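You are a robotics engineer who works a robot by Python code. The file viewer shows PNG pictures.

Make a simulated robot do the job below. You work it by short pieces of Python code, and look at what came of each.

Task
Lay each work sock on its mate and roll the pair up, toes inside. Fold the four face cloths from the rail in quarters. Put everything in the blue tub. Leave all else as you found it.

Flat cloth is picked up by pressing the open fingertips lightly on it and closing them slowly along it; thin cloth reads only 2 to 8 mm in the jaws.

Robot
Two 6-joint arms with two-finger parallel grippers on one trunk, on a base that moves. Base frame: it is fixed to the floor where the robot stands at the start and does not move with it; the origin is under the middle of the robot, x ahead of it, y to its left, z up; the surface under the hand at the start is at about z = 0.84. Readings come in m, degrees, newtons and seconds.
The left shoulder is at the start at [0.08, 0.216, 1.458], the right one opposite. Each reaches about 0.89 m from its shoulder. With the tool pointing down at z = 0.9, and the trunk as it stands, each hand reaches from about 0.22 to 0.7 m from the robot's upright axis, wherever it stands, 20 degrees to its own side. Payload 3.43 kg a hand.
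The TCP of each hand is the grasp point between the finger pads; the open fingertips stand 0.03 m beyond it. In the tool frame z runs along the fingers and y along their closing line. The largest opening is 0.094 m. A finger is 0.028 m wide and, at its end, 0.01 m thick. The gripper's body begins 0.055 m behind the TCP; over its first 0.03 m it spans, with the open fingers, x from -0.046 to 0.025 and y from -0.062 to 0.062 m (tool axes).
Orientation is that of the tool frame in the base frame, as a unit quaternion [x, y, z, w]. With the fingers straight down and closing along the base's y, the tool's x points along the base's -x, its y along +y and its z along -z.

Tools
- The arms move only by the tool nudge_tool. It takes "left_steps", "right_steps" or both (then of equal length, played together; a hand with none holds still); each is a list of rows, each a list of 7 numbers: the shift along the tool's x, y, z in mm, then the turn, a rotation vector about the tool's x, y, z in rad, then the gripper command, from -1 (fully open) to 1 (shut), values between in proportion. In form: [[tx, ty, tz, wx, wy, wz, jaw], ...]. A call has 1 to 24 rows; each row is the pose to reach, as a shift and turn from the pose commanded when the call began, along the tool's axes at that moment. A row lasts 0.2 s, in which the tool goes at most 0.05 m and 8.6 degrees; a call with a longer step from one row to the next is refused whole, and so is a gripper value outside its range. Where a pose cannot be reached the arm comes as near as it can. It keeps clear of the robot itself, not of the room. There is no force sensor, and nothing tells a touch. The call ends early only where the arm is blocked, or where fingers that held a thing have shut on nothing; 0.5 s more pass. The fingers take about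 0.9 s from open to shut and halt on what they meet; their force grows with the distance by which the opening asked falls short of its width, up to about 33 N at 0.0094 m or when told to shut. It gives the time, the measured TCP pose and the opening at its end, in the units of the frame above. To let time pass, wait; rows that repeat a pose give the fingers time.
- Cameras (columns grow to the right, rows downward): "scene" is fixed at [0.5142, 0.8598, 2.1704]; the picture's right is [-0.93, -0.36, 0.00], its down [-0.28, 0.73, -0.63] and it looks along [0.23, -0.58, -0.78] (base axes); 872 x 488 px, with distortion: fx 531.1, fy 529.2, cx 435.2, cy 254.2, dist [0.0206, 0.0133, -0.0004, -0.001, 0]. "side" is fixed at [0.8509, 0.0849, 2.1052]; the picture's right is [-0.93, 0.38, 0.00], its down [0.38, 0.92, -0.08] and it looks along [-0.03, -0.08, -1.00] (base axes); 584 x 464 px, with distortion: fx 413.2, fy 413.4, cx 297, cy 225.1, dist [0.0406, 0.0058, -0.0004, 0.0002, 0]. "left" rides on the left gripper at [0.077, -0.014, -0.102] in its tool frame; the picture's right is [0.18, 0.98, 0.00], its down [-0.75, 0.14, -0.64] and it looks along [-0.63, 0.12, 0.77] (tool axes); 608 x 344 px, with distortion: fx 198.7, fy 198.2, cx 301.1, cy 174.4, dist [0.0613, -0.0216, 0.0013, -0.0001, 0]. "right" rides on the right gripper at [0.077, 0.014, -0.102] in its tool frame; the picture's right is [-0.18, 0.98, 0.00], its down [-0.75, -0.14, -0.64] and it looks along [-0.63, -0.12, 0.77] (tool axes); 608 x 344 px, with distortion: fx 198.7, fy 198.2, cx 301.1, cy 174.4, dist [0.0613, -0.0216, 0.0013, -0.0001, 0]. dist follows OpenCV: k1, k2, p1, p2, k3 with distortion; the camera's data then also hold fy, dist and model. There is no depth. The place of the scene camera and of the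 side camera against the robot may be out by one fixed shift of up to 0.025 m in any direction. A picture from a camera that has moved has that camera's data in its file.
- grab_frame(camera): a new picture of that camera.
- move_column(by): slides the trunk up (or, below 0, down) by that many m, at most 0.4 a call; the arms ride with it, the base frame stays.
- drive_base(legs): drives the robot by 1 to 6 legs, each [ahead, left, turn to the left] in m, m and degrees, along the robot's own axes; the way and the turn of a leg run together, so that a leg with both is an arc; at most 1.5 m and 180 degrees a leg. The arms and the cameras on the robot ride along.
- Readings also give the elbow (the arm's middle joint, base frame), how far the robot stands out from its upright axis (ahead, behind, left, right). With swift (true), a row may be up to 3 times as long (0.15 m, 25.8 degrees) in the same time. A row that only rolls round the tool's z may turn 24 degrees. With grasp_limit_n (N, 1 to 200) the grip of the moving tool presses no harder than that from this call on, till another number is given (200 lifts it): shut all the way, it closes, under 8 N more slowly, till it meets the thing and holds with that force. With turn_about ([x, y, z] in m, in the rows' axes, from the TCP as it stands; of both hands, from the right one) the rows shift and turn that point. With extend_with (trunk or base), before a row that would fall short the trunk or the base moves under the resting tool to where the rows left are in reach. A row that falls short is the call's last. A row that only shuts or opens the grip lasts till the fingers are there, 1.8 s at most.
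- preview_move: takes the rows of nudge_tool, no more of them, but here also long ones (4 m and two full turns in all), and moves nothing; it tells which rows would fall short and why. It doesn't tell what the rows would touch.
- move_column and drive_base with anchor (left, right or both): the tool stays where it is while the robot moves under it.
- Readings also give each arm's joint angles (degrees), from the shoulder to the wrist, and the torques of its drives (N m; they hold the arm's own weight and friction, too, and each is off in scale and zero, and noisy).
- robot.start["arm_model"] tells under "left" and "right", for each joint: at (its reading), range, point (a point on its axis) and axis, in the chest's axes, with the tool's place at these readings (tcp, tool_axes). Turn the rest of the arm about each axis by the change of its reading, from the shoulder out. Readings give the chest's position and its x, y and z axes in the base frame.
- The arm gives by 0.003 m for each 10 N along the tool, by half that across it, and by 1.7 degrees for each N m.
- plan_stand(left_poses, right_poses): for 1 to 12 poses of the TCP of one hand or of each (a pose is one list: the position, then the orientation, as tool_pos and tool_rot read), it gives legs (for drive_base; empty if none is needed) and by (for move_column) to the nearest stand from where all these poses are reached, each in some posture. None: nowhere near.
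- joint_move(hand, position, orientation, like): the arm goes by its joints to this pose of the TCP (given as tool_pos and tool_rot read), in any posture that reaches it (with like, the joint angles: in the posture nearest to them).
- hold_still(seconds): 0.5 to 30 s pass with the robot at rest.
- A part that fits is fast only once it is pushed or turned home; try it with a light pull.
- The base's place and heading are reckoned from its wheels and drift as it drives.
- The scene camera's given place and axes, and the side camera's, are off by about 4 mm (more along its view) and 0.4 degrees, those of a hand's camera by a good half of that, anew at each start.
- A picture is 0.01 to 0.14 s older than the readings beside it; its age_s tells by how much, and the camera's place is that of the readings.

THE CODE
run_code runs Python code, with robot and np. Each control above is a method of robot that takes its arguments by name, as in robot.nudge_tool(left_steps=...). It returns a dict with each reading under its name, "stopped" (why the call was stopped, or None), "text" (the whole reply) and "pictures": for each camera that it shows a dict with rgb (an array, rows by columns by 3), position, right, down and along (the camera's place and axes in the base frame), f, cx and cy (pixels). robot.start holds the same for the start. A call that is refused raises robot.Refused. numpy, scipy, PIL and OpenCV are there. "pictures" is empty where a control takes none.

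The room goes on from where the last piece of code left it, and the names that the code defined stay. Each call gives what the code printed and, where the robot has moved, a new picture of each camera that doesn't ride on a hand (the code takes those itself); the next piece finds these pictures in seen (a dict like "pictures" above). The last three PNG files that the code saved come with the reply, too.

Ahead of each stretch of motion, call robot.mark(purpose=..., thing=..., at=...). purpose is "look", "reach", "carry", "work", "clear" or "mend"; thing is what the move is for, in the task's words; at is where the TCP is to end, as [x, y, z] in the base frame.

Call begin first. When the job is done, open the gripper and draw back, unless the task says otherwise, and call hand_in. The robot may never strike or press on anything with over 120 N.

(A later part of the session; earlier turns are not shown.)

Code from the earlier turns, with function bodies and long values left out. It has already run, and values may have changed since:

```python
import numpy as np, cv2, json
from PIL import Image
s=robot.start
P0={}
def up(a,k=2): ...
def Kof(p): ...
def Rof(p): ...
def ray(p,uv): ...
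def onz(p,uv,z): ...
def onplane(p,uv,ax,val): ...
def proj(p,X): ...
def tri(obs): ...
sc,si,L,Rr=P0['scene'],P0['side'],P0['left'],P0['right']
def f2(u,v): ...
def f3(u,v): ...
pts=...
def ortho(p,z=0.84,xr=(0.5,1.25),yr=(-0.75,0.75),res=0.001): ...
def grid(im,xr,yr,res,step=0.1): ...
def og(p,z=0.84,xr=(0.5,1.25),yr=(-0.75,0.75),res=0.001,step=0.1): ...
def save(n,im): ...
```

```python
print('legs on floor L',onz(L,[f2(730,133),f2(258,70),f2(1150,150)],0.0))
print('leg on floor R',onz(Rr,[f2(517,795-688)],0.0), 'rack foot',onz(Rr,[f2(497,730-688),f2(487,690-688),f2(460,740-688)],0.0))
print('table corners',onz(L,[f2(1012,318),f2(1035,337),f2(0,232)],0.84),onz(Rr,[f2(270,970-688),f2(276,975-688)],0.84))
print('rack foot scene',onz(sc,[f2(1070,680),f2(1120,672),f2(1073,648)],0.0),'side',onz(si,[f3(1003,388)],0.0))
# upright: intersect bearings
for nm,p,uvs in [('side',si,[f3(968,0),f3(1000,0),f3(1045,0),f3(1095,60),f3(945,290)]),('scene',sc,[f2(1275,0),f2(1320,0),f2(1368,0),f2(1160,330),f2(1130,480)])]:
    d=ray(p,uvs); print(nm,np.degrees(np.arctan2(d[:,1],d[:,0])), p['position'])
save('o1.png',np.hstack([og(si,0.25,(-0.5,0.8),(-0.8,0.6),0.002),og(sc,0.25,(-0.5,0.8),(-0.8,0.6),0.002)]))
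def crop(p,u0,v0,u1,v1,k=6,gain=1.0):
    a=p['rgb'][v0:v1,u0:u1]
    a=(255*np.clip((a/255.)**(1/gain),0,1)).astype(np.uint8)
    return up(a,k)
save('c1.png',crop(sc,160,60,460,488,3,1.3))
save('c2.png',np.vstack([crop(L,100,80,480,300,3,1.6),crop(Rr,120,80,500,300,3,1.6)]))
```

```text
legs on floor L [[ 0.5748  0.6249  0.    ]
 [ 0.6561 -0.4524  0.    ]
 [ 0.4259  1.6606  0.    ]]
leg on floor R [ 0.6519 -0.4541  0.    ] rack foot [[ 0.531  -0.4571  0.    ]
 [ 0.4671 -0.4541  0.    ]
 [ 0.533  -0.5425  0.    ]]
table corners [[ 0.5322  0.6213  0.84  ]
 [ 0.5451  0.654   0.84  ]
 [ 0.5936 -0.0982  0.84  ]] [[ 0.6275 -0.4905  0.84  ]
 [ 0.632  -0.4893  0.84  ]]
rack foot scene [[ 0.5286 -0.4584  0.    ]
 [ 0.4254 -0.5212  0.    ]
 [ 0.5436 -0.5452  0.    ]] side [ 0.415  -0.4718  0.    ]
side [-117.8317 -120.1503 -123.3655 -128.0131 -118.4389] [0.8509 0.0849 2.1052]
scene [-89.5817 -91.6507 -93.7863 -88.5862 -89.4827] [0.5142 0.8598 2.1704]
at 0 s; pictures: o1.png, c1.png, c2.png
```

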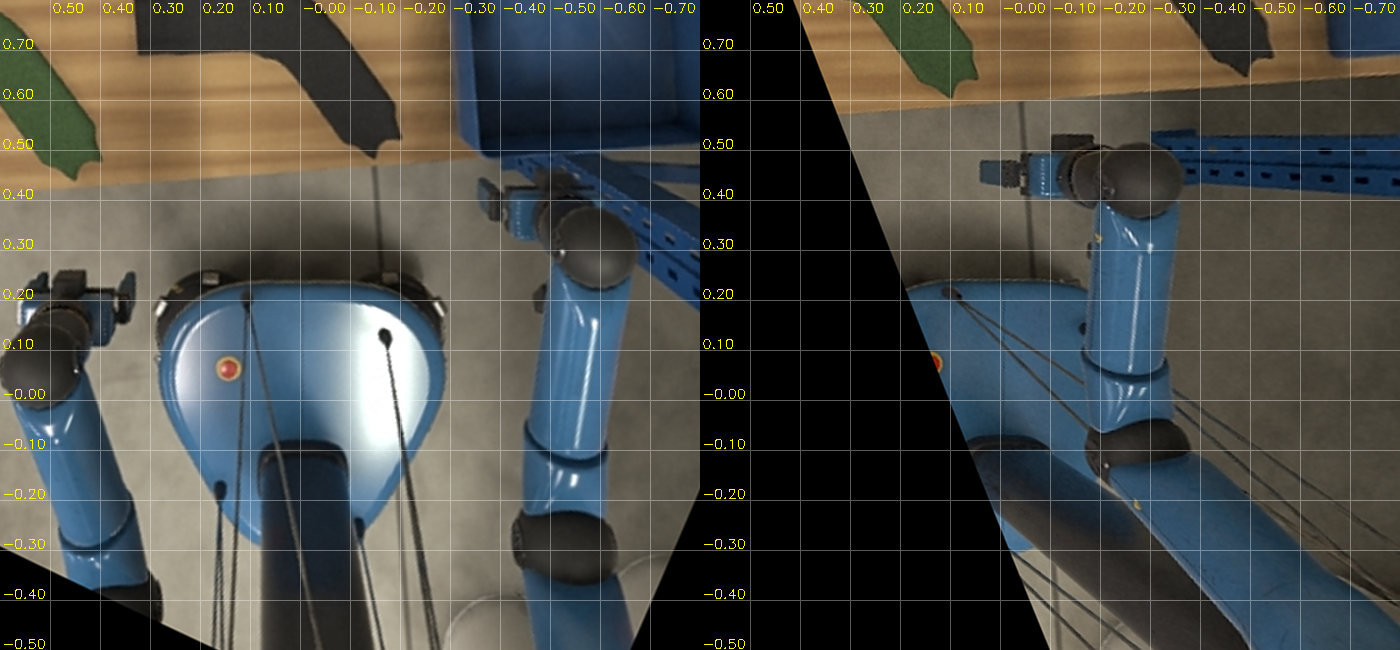

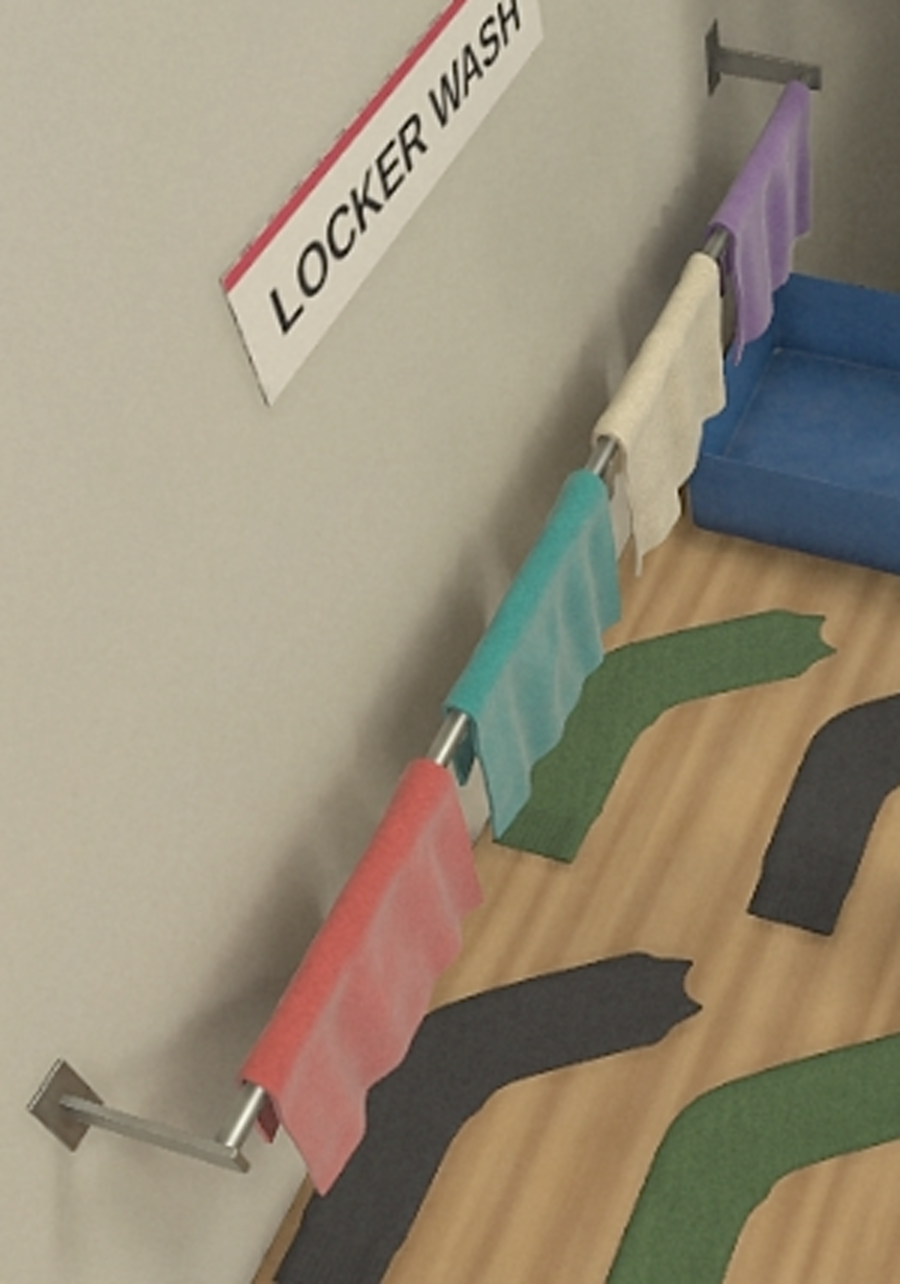

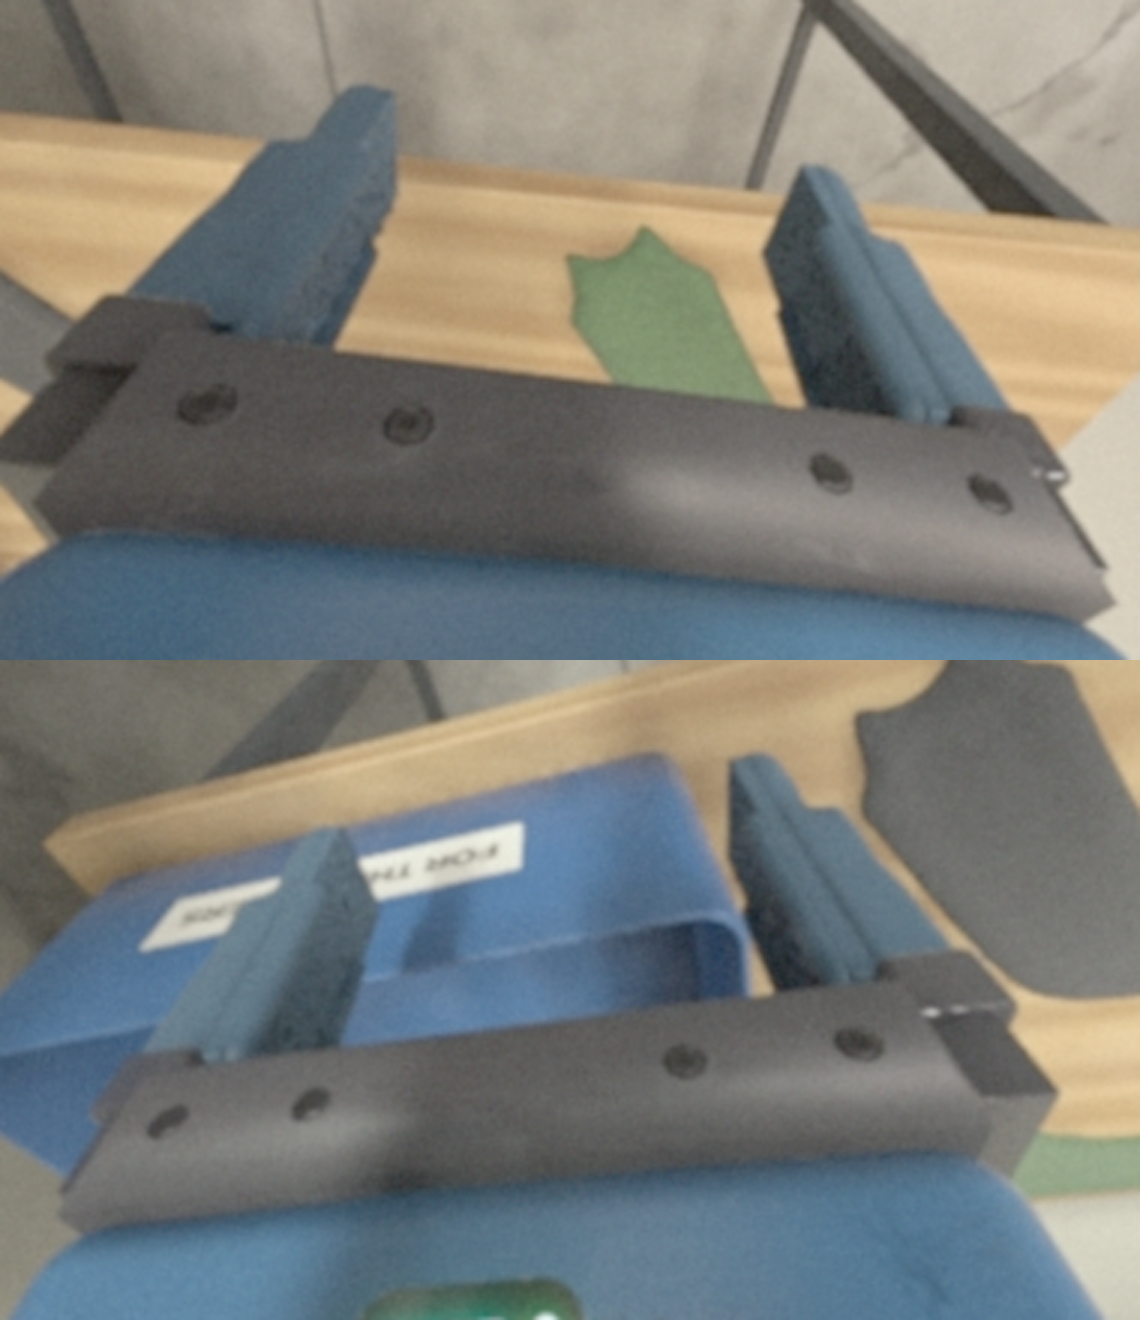

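```python
lib=r'''
import numpy as np, cv2
from scipy.spatial.transform import Rotation as Rot, Slerp
D=np.radians
def Rz(a): a=D(a);c,s=np.cos(a),np.sin(a);return np.array([[c,-s,0],[s,c,0],[0,0,1.]])
def Ry(a): a=D(a);c,s=np.cos(a),np.sin(a);return np.array([[c,0,s],[0,1,0],[-s,0,c]])
def Rx(a): a=D(a);c,s=np.cos(a),np.sin(a);return np.array([[1,0,0],[0,c,-s],[0,s,c]])
R0=np.diag([-1.,1,-1])
SG={'left':1,'right':-1}
LU,OU,LF,OF,LT=0.3622,0.0372,0.3176,-0.037,0.205
LIM=np.array([[-107,107],[-66,124],[0,0],[2,147],[-164,164],[-115,115],[-172,172]],float)
def fk(h,q):
    s=SG[h];S=np.array([0.0796,s*0.2156,0])
    R2=Rz(s*q[0])@Ry(-q[1]);E=S+R2@np.array([OU,0,-LU])
    R4=R2@Ry(-q[3]);W=E+R4@np.array([OF,0,-LF])
    R=R4@Rz(s*q[4])@Ry(-q[5])@Rz(s*q[6])@R0
    return dict(S=S,E=E,W=W,P=W+R[:,2]*LT,R=R,F=R4@np.array([0,0,-1.]))
def wrap(a): return (a+180)%360-180
def ik(h,P,R):
    s=SG[h];S=np.array([0.0796,s*0.2156,0]);W=P-R[:,2]*LT-S
    q1=s*np.degrees(np.arctan2(W[1],W[0]));r=np.hypot(W[0],W[1]);z=W[2]
    l1,l2=np.hypot(LU,OU),np.hypot(LF,OF);o1,o2=np.arctan2(OU,LU),np.arctan2(OF,LF)
    c=(r*r+z*z-l1*l1-l2*l2)/(2*l1*l2)
    if abs(c)>1: return []
    g=np.arccos(c);a=np.arctan2(r,-z)-np.arctan2(l2*np.sin(g),l1+l2*np.cos(g))
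    q2=np.degrees(a-o1);q4=np.degrees(g+o1-o2)
    M=(Rz(s*q1)@Ry(-q2-q4)).T@R@R0
    b=np.degrees(np.arccos(np.clip(M[2,2],-1,1)))
    a5=np.degrees(np.arctan2(M[1,2],M[0,2]));a7=np.degrees(np.arctan2(M[2,1],-M[2,0]))
    return [np.array([q1,q2,0,q4,wrap(s*a5),-b,wrap(s*a7)]),np.array([q1,q2,0,q4,wrap(s*a5+180),b,wrap(s*a7+180)])]
def margin(q):
    m=np.minimum(q-LIM[:,0],LIM[:,1]-q);m[2]=999;return m.min()
'''
open('lib.py','w').write(lib);exec(lib)
for h in SG:
    q=np.array(robot.start[h+'_joint angles']);f=fk(h,q);C=np.array(robot.start['chest position'])
    print(f['P']+C,f['E']+C,robot.start[h+'_tool_pos'],ik(h,f['P'],f['R']))
# static camera bundle against hand cameras
from scipy.optimize import least_squares
feat={k:[('scene',f2(*a)),('side',f3(*b))] for k,(a,b) in pts.items() if ('toe' in k or 'cuff' in k or 'sign' in k or 'corner' in k)}
feat['blackA toe1']+=[('left',f2(17,281)),('right',f2(811,885-688))]
feat['blackA toe2']+=[('left',f2(48,256)),('right',f2(885,827-688))]
feat['greenN toe1']+=[('left',f2(579,331))];feat['greenN toe2']+=[('left',f2(630,311))]
feat['greenF cuff']+=[('right',f2(1132,1157-688))]
feat['tabcorner']=[('side',f3(1413,1211)),('left',f2(1036,338))]
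feat['tub near-left top']=[('scene',f2(1055,480)),('side',f3(998,420))]
def adj(p,d):
    q=dict(p);R=Rof(p)@Rot.from_rotvec(d[3:]).as_matrix().T
    q['position']=np.array(p['position'])+d[:3];q['right'],q['down'],q['along']=R;return q
names=list(feat);X0=np.array([tri([(P0[c],uv) for c,uv in feat[k]])[0] for k in names])
cams=['scene','side','left','right']
def res(x):
    sh=x[:3];ds=x[3:27].reshape(4,6);X=x[27:].reshape(-1,3);r=[sh/0.015]
    C={}
    for i,c in enumerate(cams):
        d=ds[i].copy();k=1 if i<2 else .6
        r+= [d[:3]/(0.003*k),d[3:]/(D(0.3)*k)]
        if i<2:d[:3]+=sh
        C[c]=adj(P0[c],d)
    for k,Xk in zip(names,X):
        for c,uv in feat[k]: r.append((proj(C[c],Xk)[0]-uv)/0.5)
        if 'toe' in k or 'cuff' in k: r.append([(Xk[2]-0.8425)/0.002])
    return np.concatenate(r)
o=least_squares(res,np.r_[np.zeros(27),X0.ravel()],loss='soft_l1')
x=o.x;print('shift',x[:3]);ds=x[3:27].reshape(4,6);print(ds,o.cost)
for k,Xk in zip(names,x[27:].reshape(-1,3)):print(k,Xk)
CD={'scene':ds[0]+np.r_[x[:3],0,0,0],'side':ds[1]+np.r_[x[:3],0,0,0]}
print(np.round(res(x)[27:],1))
```

```text
[0.4849 0.2906 1.0002] [0.1845 0.235  1.1098] [0.485, 0.2906, 0.9998] [array([  10.5,   11.1,    0. ,  102.9,    0. , -113.9,  -10.5]), array([  10.5,   11.1,    0. ,  102.9, -180. ,  113.9,  169.5])]
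[ 0.5992 -0.2374  1.0001] [ 0.2838 -0.2241  1.1565] [0.5991, -0.2377, 0.9993] [array([   2.4,   28.2,    0. ,   77.2,    0. , -105.5,   -2.4]), array([   2.4,   28.2,    0. ,   77.2, -180. ,  105.5,  177.6])]
shift [ 0.0043 -0.0078 -0.0071]
[[ 0.0002 -0.0006 -0.0014  0.0013  0.0021  0.0007]
 [-0.      0.0003  0.001   0.0032 -0.0016 -0.0027]
 [ 0.0003  0.0003  0.0009 -0.0016 -0.0008 -0.    ]
 [-0.0003 -0.0002  0.0001 -0.0001  0.0001  0.0014]] 11.038180388072588
blackA toe1 [ 0.6345 -0.1106  0.8424]
blackA toe2 [ 0.6082 -0.0744  0.8422]
blackA cuff1 [0.8272 0.2498 0.8427]
blackA cuff2 [0.7491 0.244  0.8419]
greenF toe1 [ 0.885  -0.0937  0.8421]
greenF toe2 [ 0.8571 -0.0576  0.8425]
blackF toe1 [0.8545 0.3113 0.843 ]
blackF toe2 [0.8279 0.3487 0.8425]
greenN toe1 [0.6056 0.2934 0.8423]
greenN toe2 [0.5779 0.3301 0.8427]
greenF cuff [1.0008 0.2623 0.8424]
sign1 [ 1.1196 -0.0971  1.5617]
sign2 [ 1.1204 -0.0974  1.4612]
purple corner [ 1.0158 -0.1909  1.0769]
cream corner [0.9941 0.0821 1.0667]
tabcorner [0.5471 0.6574 0.8391]
tub near-left top [ 0.6355 -0.1932  0.962 ]
[ 1.   0.4  0.2  0.6 -0.1  0.  -0.1  0.3 -0.   0.2  0.  -0.9  0.3 -0.1
  0.2  0.  -0.2 -0.1 -0.1  0.1  0.  -0.2  0.1 -0.2 -0.3  0.4  0.1 -0.3
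  1.6 -0.4 -0.5  1.2 -0.2 -0.1 -0.   0.  -0.  -0.  -0.   0.3 -0.2 -0.2
  0.2 -0.2 -0.   0.1 -0.1 -0.   0.6  0.1 -0.3  0.2 -0.   0.2 -0.1 -0.6
 -0.5  0.1 -0.5  0.4 -0.2  0.1  0.5  0.  -0.8  0.2  0.1 -0.1 -0.1  0.8
  0.1 -0.3  0.3 -0.6 -0.1  0.3 -0.2 -1.3  0.   0.5 -0.5  0.   0.  -0.
  0.   0.3  0.1 -0.1  0.  -4.   0.2  0.8 -0.9]
at 0 s; pictures: none, as the robot has not moved
```

```python
# T frame: base frame turned by A0 about the origin; ODO = correction (dx,dy,dyaw) from odometry frame to true start frame
A0=4.2
ODO=np.zeros(3); ZOFF=0.0
def RT(): return Rz(-A0+ODO[2])
def tT(): return Rz(-A0)@np.array([ODO[0],ODO[1],ZOFF])
def b2T(P): return RT()@np.array(P,float)+tT()
def T2b(P): return RT().T@(np.array(P,float)-tT())
def camT(name,p):
    if name in CD:
        q=adj(p,CD[name]);R=Rz(-A0);q['position']=R@q['position']
    else:
        q=dict(p);R=RT();q['position']=b2T(p['position'])
    for k in('right','down','along'):q[k]=R@np.array(q[k])
    return q
def grab(c): return camT(c,robot.grab_frame(camera=c)['pictures'][c])
def grabavg(c,n=3):
    ps=[grab(c) for i in range(n)];p=ps[0];p['rgb']=np.mean([q['rgb'] for q in ps],0).round().astype(np.uint8);return p
S0={c:grabavg(c) for c in cams}
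XR=(0.55,1.15);YR=(-0.6,0.7)
oa=ortho(S0['side'],0.842,XR,YR);ob=ortho(S0['scene'],0.842,XR,YR)
save('o1.png',np.vstack([grid(oa,XR,YR,.001),grid(ob,XR,YR,.001)]))
def sockmask(im):
    f=im.astype(float);return (f[...,0]-f[...,1]<8)&(f[...,0]<100)&(f[...,1]<115)&(f[...,2]-f[...,0]<12)
def pix2T(rc,xr=XR,yr=YR,res=.001): rc=np.array(rc,float);return np.c_[xr[1]-rc[:,1]*res,yr[1]-rc[:,0]*res]
m=sockmask(cv2.GaussianBlur(oa,(0,0),1)).astype(np.uint8)
cs,_=cv2.findContours(m,cv2.RETR_EXTERNAL,cv2.CHAIN_APPROX_NONE)
for c in cs:
    if cv2.contourArea(c)>8000:
        print(cv2.contourArea(c));print(pix2T(cv2.approxPolyDP(c,2.0,True)[:,0]).round(3).tolist())
```

```text
32563.5
[[0.841, 0.183], [0.812, 0.186], [0.773, 0.186], [0.768, 0.183], [0.767, 0.145], [0.764, 0.134], [0.764, 0.052], [0.76, 0.031], [0.751, 0.016], [0.747, 0.001], [0.734, -0.014], [0.697, -0.04], [0.634, -0.077], [0.627, -0.085], [0.625, -0.093], [0.608, -0.114], [0.607, -0.119], [0.62, -0.126], [0.627, -0.135], [0.628, -0.154], [0.657, -0.149], [0.672, -0.15], [0.786, -0.077], [0.811, -0.058], [0.829, -0.039], [0.836, -0.026], [0.843, 0.01], [0.844, 0.133], [0.841, 0.145]]
35050.0
[[0.843, 0.595], [0.781, 0.598], [0.767, 0.596], [0.766, 0.551], [0.763, 0.539], [0.763, 0.461], [0.76, 0.441], [0.745, 0.407], [0.738, 0.399], [0.699, 0.371], [0.628, 0.327], [0.622, 0.311], [0.608, 0.296], [0.605, 0.287], [0.624, 0.274], [0.627, 0.267], [0.626, 0.254], [0.629, 0.25], [0.655, 0.256], [0.673, 0.255], [0.79, 0.329], [0.815, 0.348], [0.834, 0.369], [0.845, 0.402], [0.848, 0.457], [0.848, 0.543]]
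19643.0
[[1.025, 0.188], [1.017, 0.185], [1.01, 0.034], [1.0, 0.015], [0.998, 0.003], [0.986, -0.011], [0.878, -0.082], [0.869, -0.101], [0.856, -0.114], [0.855, -0.121], [0.874, -0.132], [0.878, -0.144], [0.876, -0.155], [0.879, -0.158], [0.901, -0.153], [0.927, -0.152], [1.016, -0.095], [1.012, -0.072], [1.017, -0.043], [1.031, -0.019], [1.031, -0.01], [1.025, 0.007], [1.046, 0.009], [1.062, 0.003], [1.068, 0.005], [1.069, 0.061], [1.05, 0.062], [1.023, 0.073], [1.034, 0.098], [1.033, 0.107], [1.02, 0.127], [1.021, 0.139], [1.029, 0.157]]
16999.0
[[1.07, 0.465], [1.061, 0.459], [1.043, 0.437], [1.032, 0.413], [1.024, 0.411], [1.019, 0.416], [1.019, 0.423], [1.028, 0.446], [1.017, 0.467], [1.012, 0.436], [0.996, 0.401], [0.97, 0.38], [0.881, 0.323], [0.875, 0.309], [0.859, 0.288], [0.878, 0.275], [0.882, 0.253], [0.905, 0.258], [0.925, 0.257], [1.017, 0.316], [1.027, 0.318], [1.035, 0.357], [1.046, 0.387], [1.054, 0.397], [1.056, 0.406], [1.063, 0.411], [1.069, 0.411]]
10879.0
[[1.115, -0.263], [1.11, -0.297], [1.112, -0.318], [1.109, -0.324], [1.11, -0.338], [1.107, -0.349], [1.107, -0.365], [1.11, -0.37], [1.106, -0.388], [1.109, -0.393], [1.106, -0.402], [1.109, -0.406], [1.109, -0.427], [1.105, -0.441], [1.11, -0.448], [1.11, -0.474], [1.107, -0.48], [1.111, -0.487], [1.107, -0.496], [1.11, -0.532], [1.107, -0.538], [1.108, -0.546], [1.1, -0.55], [1.098, -0.555], [1.097, -0.599], [1.15, -0.599], [1.15, -0.382], [1.145, -0.394], [1.146, -0.407], [1.139, -0.417], [1.127, -0.4], [1.129, -0.383], [1.125, -0.377], [1.128, -0.365], [1.126, -0.35], [1.13, -0.314], [1.126, -0.308], [1.126, -0.287]]
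30967.0
[[1.15, 0.524], [1.15, 0.7], [0.794, 0.7], [0.956, 0.62], [0.976, 0.613], [1.021, 0.588], [1.062, 0.571]]
at 0 s; pictures: o1.png
```

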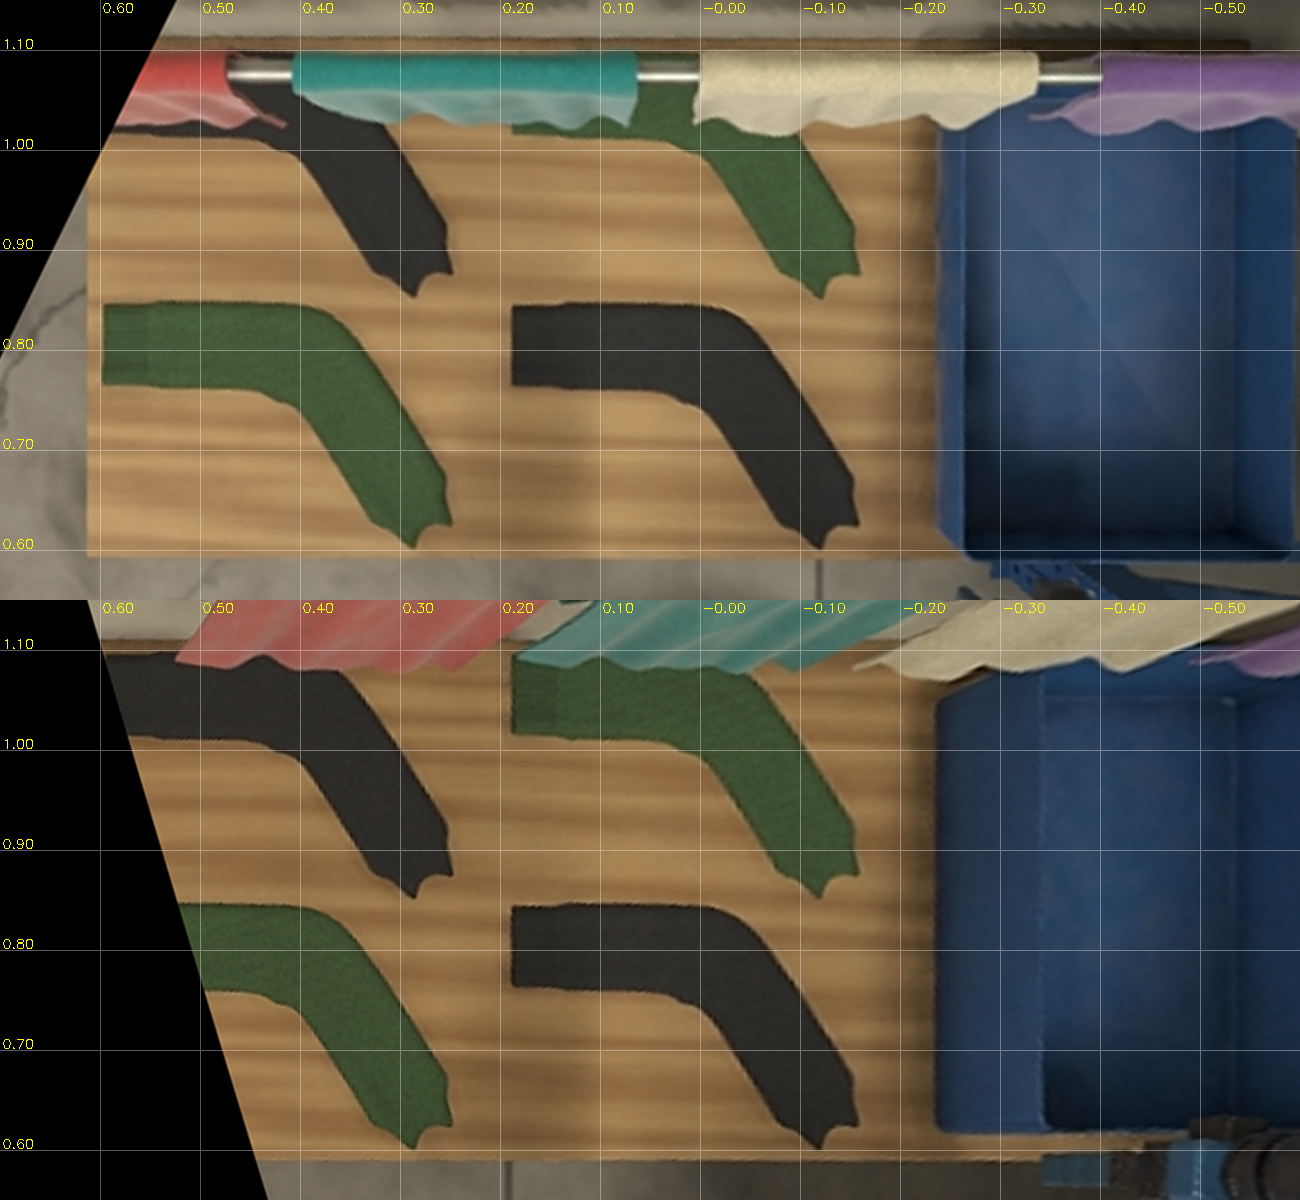

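```python
def pose_of(rd,h): return b2T(rd[h+'_tool_pos']), RT()@Rot.from_quat(rd[h+'_tool_rot']).as_matrix()
def planeview(p,O,ex,ey,xr,yr,res):
    xs=np.arange(xr[0],xr[1],res);ys=np.arange(yr[0],yr[1],res);X,Y=np.meshgrid(xs,ys)
    uv=proj(p,O+X.reshape(-1,1)*ex+Y.reshape(-1,1)*ey).reshape(X.shape+(2,))
    uv=np.nan_to_num(uv,nan=-10).astype(np.float32)
    return cv2.remap(p['rgb'],uv[...,0],uv[...,1],cv2.INTER_CUBIC)
def gam(a,g): return (255*np.clip((a/255.)**(1/g),0,1)).astype(np.uint8)
ims=[]
for h in SG:
    P,R=pose_of(robot.start,h)
    for sy in(-1,1):
        im=gam(planeview(S0[h],P+sy*0.047*R[:,1],R[:,0],R[:,2],(-.03,.04),(-.06,.05),.0002),1.8)
        for z in np.arange(-.06,.05,.01):
            r=int((z+.06)/.0002);cv2.line(im,(0,r),(20,r),(255,255,0));cv2.putText(im,'%d'%round(z*1000),(22,r+4),0,.4,(255,255,0))
        for xx in(-.014,0,.014):
            c=int((xx+.03)/.0002);im[::4,c]=(255,0,0)
        ims.append(im)
save('f.png',np.hstack(ims))
save('g.png',np.hstack([crop(S0['side'],430,240,510,320,8,1.6),crop(S0['scene'],500,345,580,425,8,1.6)]))
```

```text
at 0 s; pictures: f.png, g.png
```

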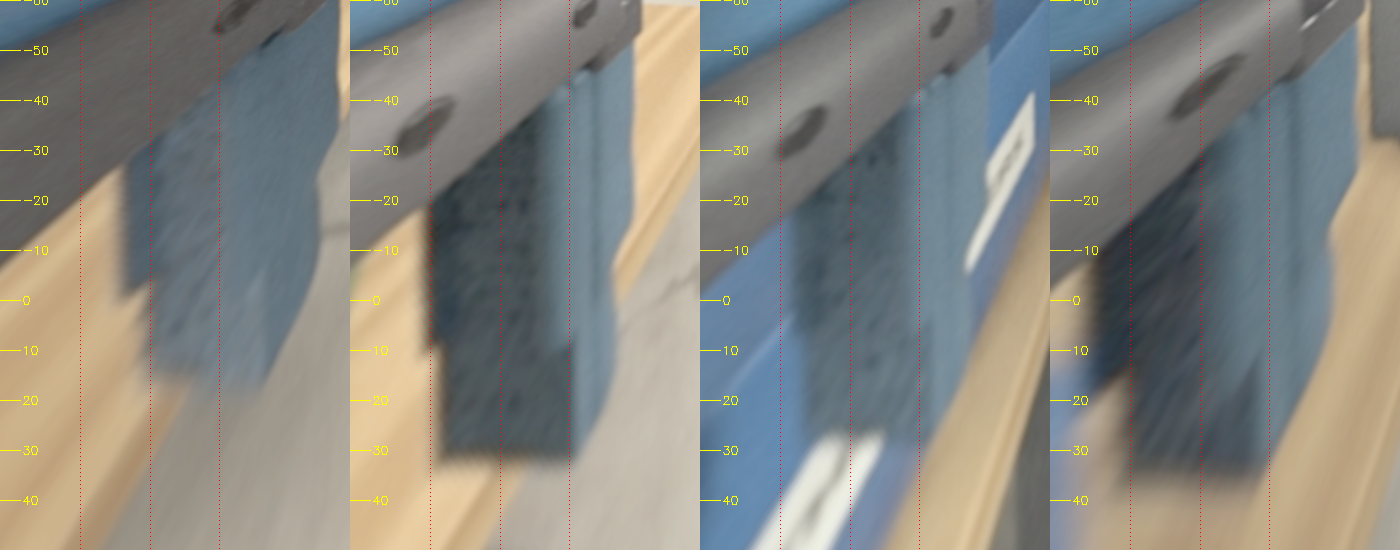

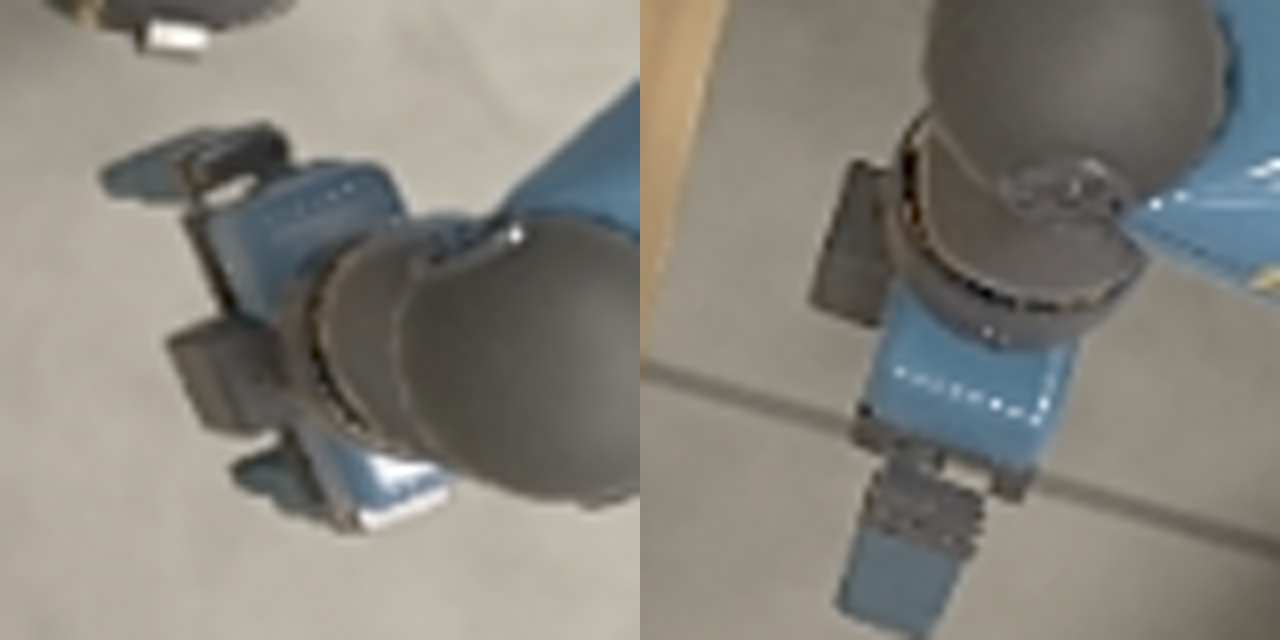

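```python
lib2=r'''
from scipy.interpolate import PchipInterpolator
def A(*a): return np.array(a,float)
def ori(yaw=0,pitch=0,roll=0): return Rz(yaw)@Ry(-pitch)@Rx(roll)@R0
def oriv(z,y):
    z=np.array(z,float);z/=np.linalg.norm(z);y=np.array(y,float);y-=z*(y@z);y/=np.linalg.norm(y);return np.c_[np.cross(y,z),y,z]
def jaw(w): return float(np.clip(1-2*w/0.094,-1,1))
def tipP(tip,R): return np.array(tip,float)-0.03*R[:,2]
def lowz(R,w): return 0.014*abs(R[2,0])+(w/2+0.006)*abs(R[2,1])
class St: pass
if 'G' not in globals():
    G=St();G.cmd={};G.w={'left':.094,'right':.094};G.log=[]
def sync(rd,hands=('left','right')):
    G.rd=rd
    for h in hands: G.cmd[h]=pose_of(rd,h)
def chest():
    return b2T(G.rd['chest position']),RT()@np.array(G.rd['chest axes']).T
def ikT(h,P,R,ch=None,near=None):
    C,Rc=ch or chest();s=ik(h,Rc.T@(P-C),Rc.T@R)
    if not s: return None
    if near is None: near=np.array(G.rd[h+'_joint angles'])
    out=[]
    for q in s:
        q=q.copy()
        for j in(4,6): q[j]=near[j]+wrap(q[j]-near[j])
        out.append(q)
    return min(out,key=lambda q:np.abs(q-near).sum())
def body(h,q,w,ch=None):
    C,Rc=ch or chest();f=fk(h,q);S,E,W,P=[C+Rc@f[k] for k in 'SEWP'];R=Rc@f['R'];o=[]
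    for t in np.linspace(0,1,6): o.append((S+(E-S)*t,.06,'upper'))
    for t in np.linspace(0,1,7): o.append((E+(W-E)*t,.05,'fore'))
    for t in(.04,.07): o.append((W+R[:,2]*t,.045,'wrist'))
    for x in(-.04,.019):
        for y in(-.056,0,.056):
            for z in(-.061,-.085,-.11):
                if x<0 and y!=0: o.append((P+R@A(-.019,y,z),.006,'body'))
                else: o.append((P+R@A(x,y,z),.006,'body'))
    o.append((P+R@A(.082,-SG[h]*.014,-.11),.025,'cam'))
    for s in(-1,1):
        for x in(-.014,.014):
            o.append((P+R@A(x,s*(w/2+.005),.03),0,'tip'));o.append((P+R@A(x,s*(w/2+.016),-.02),0,'fing'))
    return o
BOX={'table':((.592,-.55,.8),(1.11,.613,.84)),'wall':((1.112,-2,0),(2,2,3)),'rail':((.997,-.55,1.205),(1.027,.6,1.235)),
 'brR':((.99,-.55,1.2),(1.11,-.52,1.25)),'brL':((.99,.585,1.2),(1.11,.615,1.25)),
 'tubL':((.612,-.243,.84),(1.065,-.233,.965)),'tubR':((.612,-.535,.84),(1.065,-.525,.965)),'tubN':((.612,-.535,.84),(.622,-.233,.965)),'tubF':((1.055,-.535,.84),(1.065,-.233,.965)),
 'rack':((-1.5,-1.5,0),(.5,-.485,2.5))}
if 'CLB' not in globals(): CLB={'purple':((.985,-.51,1.06),(1.03,-.255,1.24)),'cream':((.985,-.23,1.06),(1.03,.015,1.24)),'teal':((.985,.045,1.06),(1.03,.3,1.24)),'red':((.985,.32,1.06),(1.03,.575,1.24))}
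def dbox(p,b):
    lo,hi=np.array(b[0]),np.array(b[1]);d=np.maximum(lo-p,p-hi)
    return np.linalg.norm(np.maximum(d,0))+min(d.max(),0)
def check(rows,ch=None,q0=None,verbose=True,thr=0.03):
    n=len(next(iter(rows.values())));best={};qs={h:[] for h in rows};bod={}
    for h in SG:
        near=np.array(G.rd[h+'_joint angles']) if not q0 or h not in q0 else q0[h]
        if h not in rows: bod[h]=[body(h,near,G.w[h],ch)]*n;continue
        bod[h]=[]
        for i,(P,R,w) in enumerate(rows[h]):
            q=ikT(h,P,R,ch,near)
            if q is None: print(h,'row',i,'out of reach');q=near
            near=q;qs[h].append(q);b=body(h,q,w,ch);bod[h].append(b)
            for p,r,nm in b:
                for k,bx in {**BOX,**CLB}.items():
                    d=dbox(p,bx)-r;key=(h,k,'tip' if nm=='tip' else 'arm')
                    if d<best.get(key,(9,))[0]:best[key]=(d,nm,i)
    for i in range(n):
        a,b=bod['left'][i],bod['right'][i]
        d=np.linalg.norm(np.array([x[0] for x in a])[:,None]-np.array([x[0] for x in b])[None],axis=2)-np.array([x[1] for x in a])[:,None]-np.array([x[1] for x in b])[None]
        j,k=np.unravel_index(d.argmin(),d.shape)
        if d.min()<best.get('arms',(9,))[0]:best['arms']=(d.min(),a[j][2]+'/'+b[k][2],i)
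    if verbose:
        print('rows',n,'| close:',[(k,round(float(v[0]),3),v[1],v[2]) for k,v in best.items() if v[0]<thr])
        for h in rows:
            Q=np.array(qs[h]);m=[margin(q) for q in Q];i=int(np.argmin(m))
            print(' ',h,'min margin %.0f at row %d'%(m[i],i),Q[i].round(0).tolist(),'end',Q[-1].round(0).tolist(),'max dq %.0f'%(np.abs(np.diff(Q,axis=0)).max() if n>1 else 0))
    return {h:qs[h][-1] for h in rows}
def spline(h,wps,ns,start=None):
    # wps: (P,R,w) way points, ns rows to each; shape-keeping smooth path
    st=start or (*G.cmd[h],G.w[h]);W=[st]+list(wps);t=np.r_[0,np.cumsum(ns)];tt=np.arange(1,t[-1]+1)
    Ps=np.array([w[0] for w in W]);ws=np.array([w[2] for w in W])
    ang=np.r_[0,np.cumsum([Rot.from_matrix(W[i][1].T@W[i+1][1]).magnitude()+1e-6 for i in range(len(W)-1)])]
    P=PchipInterpolator(t,Ps)(tt);a=np.interp(tt,t,ang)
    Rs=Slerp(ang,Rot.from_matrix([w[1] for w in W]))(np.clip(a,0,ang[-1])).as_matrix()
    return [(P[i],Rs[i],float(np.interp(tt[i],t,ws))) for i in range(len(tt))]
def autons(wd,starts=None,v=.036,om=7.0):
    ns=None
    for h,wps in wd.items():
        W=[(starts or {}).get(h) or (*G.cmd[h],G.w[h])]+list(wps);n=[]
        for a,b in zip(W[:-1],W[1:]):
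            rv=np.degrees(Rot.from_matrix(a[1].T@b[1]).as_rotvec())
            n.append(max(1,int(np.ceil(max(np.linalg.norm(b[0]-a[0])/v,np.linalg.norm(rv)/om,abs(b[2]-a[2])/.025)-1e-6))))
        ns=n if ns is None else np.maximum(ns,n)
    return list(ns)
def plan(wd,ns=None,starts=None,**k):
    au=autons(wd,starts,**k)
    ns=au if ns is None else [a if n is None else n for n,a in zip(ns,au)]
    for it in range(30):
        rows={h:spline(h,wps,ns,(starts or {}).get(h)) for h,wps in wd.items()};bad=None
        for h,r in rows.items():
            st=(starts or {}).get(h) or (*G.cmd[h],0);Ps=np.array([st[0]]+[x[0] for x in r]);d=np.linalg.norm(np.diff(Ps,axis=0),axis=1)
            if d.max()>.0485: bad=int(np.searchsorted(np.cumsum(ns),d.argmax()+1))
        if bad is None:break
        ns[bad]+=1
    return rows
def cat(*rs): return {h:sum([r[h] for r in rs],[]) for h in rs[0]}
def ends(r): return {h:r[h][-1] for h in r}
def torows(h,r,base=None):
    P0_,R0_=base or G.cmd[h]
    return [[*map(float,R0_.T@(P-P0_)*1000),*map(float,Rot.from_matrix(R0_.T@R).as_rotvec()),jaw(w)] for P,R,w in r]
def report():
    rd=G.rd
    for h in SG:
        P,R=pose_of(rd,h);Pc,Rc=G.cmd[h]
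        print(h,'tip',(P+.03*R[:,2]).round(4),'err mm',((P-Pc)*1000).round(1),'deg %.1f'%np.degrees(Rot.from_matrix(Rc.T@R).magnitude()),'open',rd[h+'_opening'],'q',rd[h+'_joint angles'],'tq',rd[h+'_joint torques'])
    print('t',rd['t'],'chest',chest()[0].round(3),'stopped',rd['stopped'])
def run(rows,rep=True,**kw):
    n=len(next(iter(rows.values())));k=int(np.ceil(n/24));sz=int(np.ceil(n/k))
    for i in range(0,n,sz):
        part={h:r[i:i+sz] for h,r in rows.items()}
        rd=robot.nudge_tool(**{h+'_steps':torows(h,r) for h,r in part.items()},**kw);G.rd=rd;G.log.append(rd['text'])
        for h,r in part.items(): G.cmd[h]=(r[-1][0].copy(),r[-1][1].copy());G.w[h]=r[-1][2]
        if rd['stopped']:
            print('STOPPED',rd['text']);sync(rd,list(part));return False
    if rep: report()
    return True
def mark(purpose,thing,at): robot.mark(purpose=purpose,thing=thing,at=[float(round(x,3)) for x in T2b(at)])
def cur(h): return (G.cmd[h][0].copy(),G.cmd[h][1].copy(),G.w[h])
def hv(c,k=2,g=1.3): return up(gam(grab(c)['rgb'][::-1,::-1].copy(),g),k)
'''
open('lib2.py','w').write(lib2);exec(lib2)
sync(robot.start)
fd=A(.843,.539,0); ZT=.84
# grips in the place of the near black sock
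TOE=A(.617,-.139,0); CUF=A(.804,.188,0); DU=A(.251,0,0); DV=A(0,.408,0)
Rtoe=ori(32.6-90); print(Rtoe[:,1])
for base in [(0.31,0.235,1.36),(0.33,0.22,1.36),(0.33,0.22,1.32),(0.33,0.22,1.40)]:
    ch=(A(*base),np.eye(3));print(base)
    for nm,off,pit in [('src black',DU+DV,28),('dst black',0*DU,0),('src green',DU,28),('dst green',DV,0)]:
        Rl=ori(0,pit);pl=tipP(CUF+off+A(-.007*(pit>0),-.043,ZT+.003+lowz(Rl,.066)),Rl);pr=tipP(TOE+off+.045*fd+A(0,0,ZT+.003),Rtoe)
        print(nm,end=' ');check({'left':[(pl,Rl,.066)],'right':[(pr,Rtoe,.066)]},ch)
```

```text
[0.8425 0.5388 0.    ]
(0.31, 0.235, 1.36)
src black rows 1 | close: [(('left', 'red', 'arm'), -0.003, 'fore', 0), (('left', 'table', 'tip'), 0.003, 'tip', 0), (('right', 'teal', 'arm'), 0.029, 'fore', 0), (('right', 'table', 'tip'), 0.003, 'tip', 0)]
  left min margin 51 at row 0 [11.0, 35.0, 0.0, 56.0, 6.0, -64.0, -12.0] end [11.0, 35.0, 0.0, 56.0, 6.0, -64.0, -12.0] max dq 0
  right min margin 24 at row 0 [-28.0, 41.0, 0.0, 49.0, 0.0, -91.0, 85.0] end [-28.0, 41.0, 0.0, 49.0, 0.0, -91.0, 85.0] max dq 0
dst black rows 1 | close: [(('left', 'table', 'tip'), 0.003, 'tip', 0), (('right', 'table', 'tip'), 0.003, 'tip', 0)]
  left min margin 14 at row 0 [-36.0, 27.0, 0.0, 74.0, 0.0, -101.0, 36.0] end [-36.0, 27.0, 0.0, 74.0, 0.0, -101.0, 36.0] max dq 0
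  right min margin 4 at row 0 [27.0, -8.0, 0.0, 119.0, 0.0, -111.0, 31.0] end [27.0, -8.0, 0.0, 119.0, 0.0, -111.0, 31.0] max dq 0
src green left row 0 out of reach
rows 1 | close: [(('right', 'cream', 'arm'), 0.029, 'fore', 0), (('right', 'table', 'tip'), 0.003, 'tip', 0)]
  left min margin 1 at row 0 [10.0, 11.0, 0.0, 103.0, 0.0, -114.0, -10.0] end [10.0, 11.0, 0.0, 103.0, 0.0, -114.0, -10.0] max dq 0
  right min margin 16 at row 0 [15.0, 30.0, 0.0, 69.0, 0.0, -99.0, 43.0] end [15.0, 30.0, 0.0, 69.0, 0.0, -99.0, 43.0] max dq 0
dst green rows 1 | close: [(('left', 'table', 'tip'), 0.003, 'tip', 0), (('right', 'table', 'tip'), 0.003, 'tip', 0)]
  left min margin 7 at row 0 [14.0, 12.0, 0.0, 96.0, 0.0, -108.0, -14.0] end [14.0, 12.0, 0.0, 96.0, 0.0, -108.0, -14.0] max dq 0
  right min margin 5 at row 0 [-46.0, 5.0, 0.0, 105.0, 0.0, -110.0, 103.0] end [-46.0, 5.0, 0.0, 105.0, 0.0, -110.0, 103.0] max dq 0
(0.33, 0.22, 1.36)
src black rows 1 | close: [(('left', 'red', 'arm'), -0.003, 'fore', 0), (('left', 'table', 'tip'), 0.003, 'tip', 0), (('right', 'teal', 'arm'), 0.029, 'fore', 0), (('right', 'table', 'tip'), 0.003, 'tip', 0)]
  left min margin 48 at row 0 [13.0, 32.0, 0.0, 63.0, 6.0, -67.0, -14.0] end [13.0, 32.0, 0.0, 63.0, 6.0, -67.0, -14.0] max dq 0
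  right min margin 22 at row 0 [-30.0, 39.0, 0.0, 54.0, 0.0, -93.0, 88.0] end [-30.0, 39.0, 0.0, 54.0, 0.0, -93.0, 88.0] max dq 0
dst black rows 1 | close: [(('left', 'table', 'tip'), 0.003, 'tip', 0), (('right', 'table', 'tip'), 0.003, 'tip', 0)]
  left min margin 11 at row 0 [-36.0, 22.0, 0.0, 81.0, 0.0, -104.0, 36.0] end [-36.0, 22.0, 0.0, 81.0, 0.0, -104.0, 36.0] max dq 0
  right min margin 4 at row 0 [26.0, -12.0, 0.0, 123.0, 0.0, -111.0, 31.0] end [26.0, -12.0, 0.0, 123.0, 0.0, -111.0, 31.0] max dq 0
src green rows 1 | close: [(('left', 'teal', 'arm'), -0.003, 'fore', 0), (('left', 'table', 'tip'), 0.003, 'tip', 0), (('right', 'cream', 'arm'), 0.029, 'fore', 0), (('right', 'table', 'tip'), 0.003, 'tip', 0)]
  left min margin 29 at row 0 [-29.0, 49.0, 0.0, 31.0, -16.0, -56.0, 35.0] end [-29.0, 49.0, 0.0, 31.0, -16.0, -56.0, 35.0] max dq 0
  right min margin 13 at row 0 [13.0, 26.0, 0.0, 76.0, 0.0, -102.0, 44.0] end [13.0, 26.0, 0.0, 76.0, 0.0, -102.0, 44.0] max dq 0
dst green rows 1 | close: [(('left', 'table', 'tip'), 0.003, 'tip', 0), (('right', 'table', 'tip'), 0.003, 'tip', 0)]
  left min margin 6 at row 0 [17.0, 10.0, 0.0, 99.0, 0.0, -109.0, -17.0] end [17.0, 10.0, 0.0, 99.0, 0.0, -109.0, -17.0] max dq 0
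  right min margin 5 at row 0 [-50.0, 5.0, 0.0, 105.0, 0.0, -110.0, 107.0] end [-50.0, 5.0, 0.0, 105.0, 0.0, -110.0, 107.0] max dq 0
(0.33, 0.22, 1.32)
src black rows 1 | close: [(('left', 'red', 'arm'), -0.003, 'fore', 0), (('left', 'table', 'tip'), 0.003, 'tip', 0), (('right', 'teal', 'arm'), 0.029, 'fore', 0), (('right', 'table', 'tip'), 0.003, 'tip', 0)]
  left min margin 41 at row 0 [13.0, 32.0, 0.0, 69.0, 6.0, -74.0, -13.0] end [13.0, 32.0, 0.0, 69.0, 6.0, -74.0, -13.0] max dq 0
  right min margin 15 at row 0 [-30.0, 39.0, 0.0, 61.0, 0.0, -100.0, 88.0] end [-30.0, 39.0, 0.0, 61.0, 0.0, -100.0, 88.0] max dq 0
dst black rows 1 | close: [(('left', 'table', 'tip'), 0.003, 'tip', 0), (('right', 'table', 'tip'), 0.003, 'tip', 0)]
  left min margin 5 at row 0 [-36.0, 24.0, 0.0, 87.0, 0.0, -110.0, 36.0] end [-36.0, 24.0, 0.0, 87.0, 0.0, -110.0, 36.0] max dq 0
  right min margin -4 at row 0 [26.0, -9.0, 0.0, 128.0, 0.0, -119.0, 31.0] end [26.0, -9.0, 0.0, 128.0, 0.0, -119.0, 31.0] max dq 0
src green rows 1 | close: [(('left', 'teal', 'arm'), -0.003, 'fore', 0), (('left', 'table', 'tip'), 0.003, 'tip', 0), (('right', 'cream', 'arm'), 0.029, 'fore', 0), (('right', 'table', 'tip'), 0.003, 'tip', 0)]
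  left min margin 42 at row 0 [-29.0, 46.0, 0.0, 44.0, -14.0, -66.0, 32.0] end [-29.0, 46.0, 0.0, 44.0, -14.0, -66.0, 32.0] max dq 0
  right min margin 7 at row 0 [13.0, 27.0, 0.0, 81.0, 0.0, -108.0, 44.0] end [13.0, 27.0, 0.0, 81.0, 0.0, -108.0, 44.0] max dq 0
dst green rows 1 | close: [(('left', 'table', 'tip'), 0.003, 'tip', 0), (('right', 'table', 'tip'), 0.003, 'tip', 0)]
  left min margin -1 at row 0 [17.0, 12.0, 0.0, 104.0, 0.0, -116.0, -17.0] end [17.0, 12.0, 0.0, 104.0, 0.0, -116.0, -17.0] max dq 0
  right min margin -2 at row 0 [-50.0, 7.0, 0.0, 111.0, 0.0, -117.0, 107.0] end [-50.0, 7.0, 0.0, 111.0, 0.0, -117.0, 107.0] max dq 0
(0.33, 0.22, 1.4)
src black rows 1 | close: [(('left', 'red', 'arm'), -0.003, 'fore', 0), (('left', 'table', 'tip'), 0.003, 'tip', 0), (('right', 'teal', 'arm'), 0.029, 'fore', 0), (('right', 'table', 'tip'), 0.003, 'tip', 0)]
  left min margin 52 at row 0 [13.0, 33.0, 0.0, 54.0, 7.0, -59.0, -15.0] end [13.0, 33.0, 0.0, 54.0, 7.0, -59.0, -15.0] max dq 0
  right min margin 31 at row 0 [-30.0, 40.0, 0.0, 44.0, 0.0, -84.0, 88.0] end [-30.0, 40.0, 0.0, 44.0, 0.0, -84.0, 88.0] max dq 0
dst black rows 1 | close: [(('left', 'table', 'tip'), 0.003, 'tip', 0), (('right', 'table', 'tip'), 0.003, 'tip', 0)]
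  left min margin 18 at row 0 [-36.0, 22.0, 0.0, 75.0, 0.0, -97.0, 36.0] end [-36.0, 22.0, 0.0, 75.0, 0.0, -97.0, 36.0] max dq 0
  right min margin 11 at row 0 [26.0, -13.0, 0.0, 117.0, 0.0, -104.0, 31.0] end [26.0, -13.0, 0.0, 117.0, 0.0, -104.0, 31.0] max dq 0
src green left row 0 out of reach
rows 1 | close: [(('right', 'cream', 'arm'), 0.029, 'fore', 0), (('right', 'table', 'tip'), 0.003, 'tip', 0)]
  left min margin 1 at row 0 [10.0, 11.0, 0.0, 103.0, 0.0, -114.0, -10.0] end [10.0, 11.0, 0.0, 103.0, 0.0, -114.0, -10.0] max dq 0
  right min margin 20 at row 0 [13.0, 26.0, 0.0, 69.0, 0.0, -95.0, 44.0] end [13.0, 26.0, 0.0, 69.0, 0.0, -95.0, 44.0] max dq 0
dst green rows 1 | close: [(('left', 'table', 'tip'), 0.003, 'tip', 0), (('right', 'table', 'tip'), 0.003, 'tip', 0)]
  left min margin 13 at row 0 [17.0, 9.0, 0.0, 93.0, 0.0, -102.0, -17.0] end [17.0, 9.0, 0.0, 93.0, 0.0, -102.0, -17.0] max dq 0
  right min margin 12 at row 0 [-50.0, 4.0, 0.0, 99.0, 0.0, -103.0, 107.0] end [-50.0, 4.0, 0.0, 99.0, 0.0, -103.0, 107.0] max dq 0
at 0 s; pictures: none, as the robot has not moved
```

```python
PIT=38
Rl=ori(0,PIT)
def rel(P,R,w,base=(0.33,0.22)):  # pose at the stand -> same pose relative to the robot as it stands now
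    C,Rc=chest();return (Rc@(np.array(P)-A(base[0],base[1],C[2]))+C,Rc@R,w)
W0=.066
wl=rel(tipP((0.96,0.553,1.0),Rl),Rl,W0); wr=rel(tipP((0.87,0.29,1.0),Rtoe),Rtoe,W0)
rows=plan({'left':[wl],'right':[wr]})
check(rows)
mark('reach','far black work sock',tipP((1.048,0.553,.852),Rl))
run(rows)
rb=G.rd['robot x, y, heading'];tgt=T2b((0.33,0.22,0));d=Rz(-rb[2])@(tgt-A(rb[0],rb[1],0));turn=A0-rb[2]
print(d,turn)
dd=Rz(-turn/2)@d
rd=robot.drive_base(legs=[[float(dd[0]),float(dd[1]),float(turn)]]);sync(rd);print(rd['text'])
rd=robot.move_column(by=float(1.38-rd['chest position'][2]));sync(rd);report()
S={c:grabavg(c,2) for c in cams}
save('h.png',np.vstack([hv('left'),hv('right')]))
```

```text
rows 9 | close: []
  left min margin 5 at row 0 [11.0, 11.0, 0.0, 103.0, 1.0, -110.0, -11.0] end [16.0, 12.0, 0.0, 98.0, 10.0, -73.0, -16.0] max dq 5
  right min margin 6 at row 5 [-21.0, 28.0, 0.0, 81.0, 0.0, -109.0, 59.0] end [-32.0, 33.0, 0.0, 75.0, 0.0, -108.0, 89.0] max dq 10
left tip [0.6527 0.2855 1.0003] err mm [-0.2 -0.6  0.5] deg 0.3 open 0.0657 q [16.1, 11.9, 0.0, 98.2, 10.1, -73.6, -15.8] tq [0.55, 12.96, 0.74, 6.99, 0.09, 0.57, 0.13]
right tip [0.543  0.0304 0.9997] err mm [-0.9  0.2 -0.1] deg 0.1 open 0.066 q [-31.9, 32.9, 0.0, 74.8, 0.1, -107.8, 89.4] tq [0.1, 21.91, 0.71, 7.79, 0.26, -0.05, 0.04]
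t 2.5 chest [ 0.    -0.     1.458] stopped None
[0.3149 0.2424 0.    ] 4.1000000000000005
t: 6.3
left_tool_pos: [0.8998, 0.612, 1.0246]
left_tool_rot: [-0.031, 0.945, 0.013, 0.324]
left_opening: 0.0657
left_joint angles: [16.1, 12.0, 0.0, 98.2, 10.1, -73.7, -15.9]
left_joint torques: [0.45, 12.83, 0.78, 7.14, 0.06, 0.57, 0.1]
left_elbow: [0.483, 0.497, 1.111]
right_tool_pos: [0.8466, 0.3444, 1.0307]
right_tool_rot: [0.449, 0.893, 0.0, -0.001]
right_opening: 0.066
right_joint angles: [-31.8, 32.9, 0.0, 74.8, 0.2, -107.8, 89.2]
right_joint torques: [-0.13, 22.02, 0.52, 8.22, 0.11, -0.04, 0.09]
right_elbow: [0.593, 0.161, 1.174]
trunk travel left (down, up): [-0.79, 0.05]
robot x, y, heading: [0.3151, 0.2372, 4.0]
stands out: [0.64, 0.39, 0.38, 0.37]
chest position: [0.3125, 0.2373, 1.4581]
chest axes: [[0.9976, 0.0689, 0.0006], [-0.0689, 0.9976, 0.0004], [-0.0006, -0.0004, 1.0]]
left tip [0.9617 0.5452 0.9223] err mm [0. 0. 0.] deg 0.0 open 0.0657 q [16.1, 12.0, 0.0, 98.2, 10.1, -73.7, -15.9] tq [0.08, 13.0, 0.05, 6.63, 0.09, 0.61, 0.16]
right tip [0.8707 0.2822 0.9229] err mm [0. 0. 0.] deg 0.0 open 0.066 q [-31.8, 33.0, 0.0, 74.9, 0.2, -107.9, 89.2] tq [-0.55, 22.0, 1.39, 7.83, 0.12, -0.03, 0.09]
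t 7.8 chest [0.33  0.214 1.38 ] stopped None
at 8 s; pictures: scene, side, h.png
```

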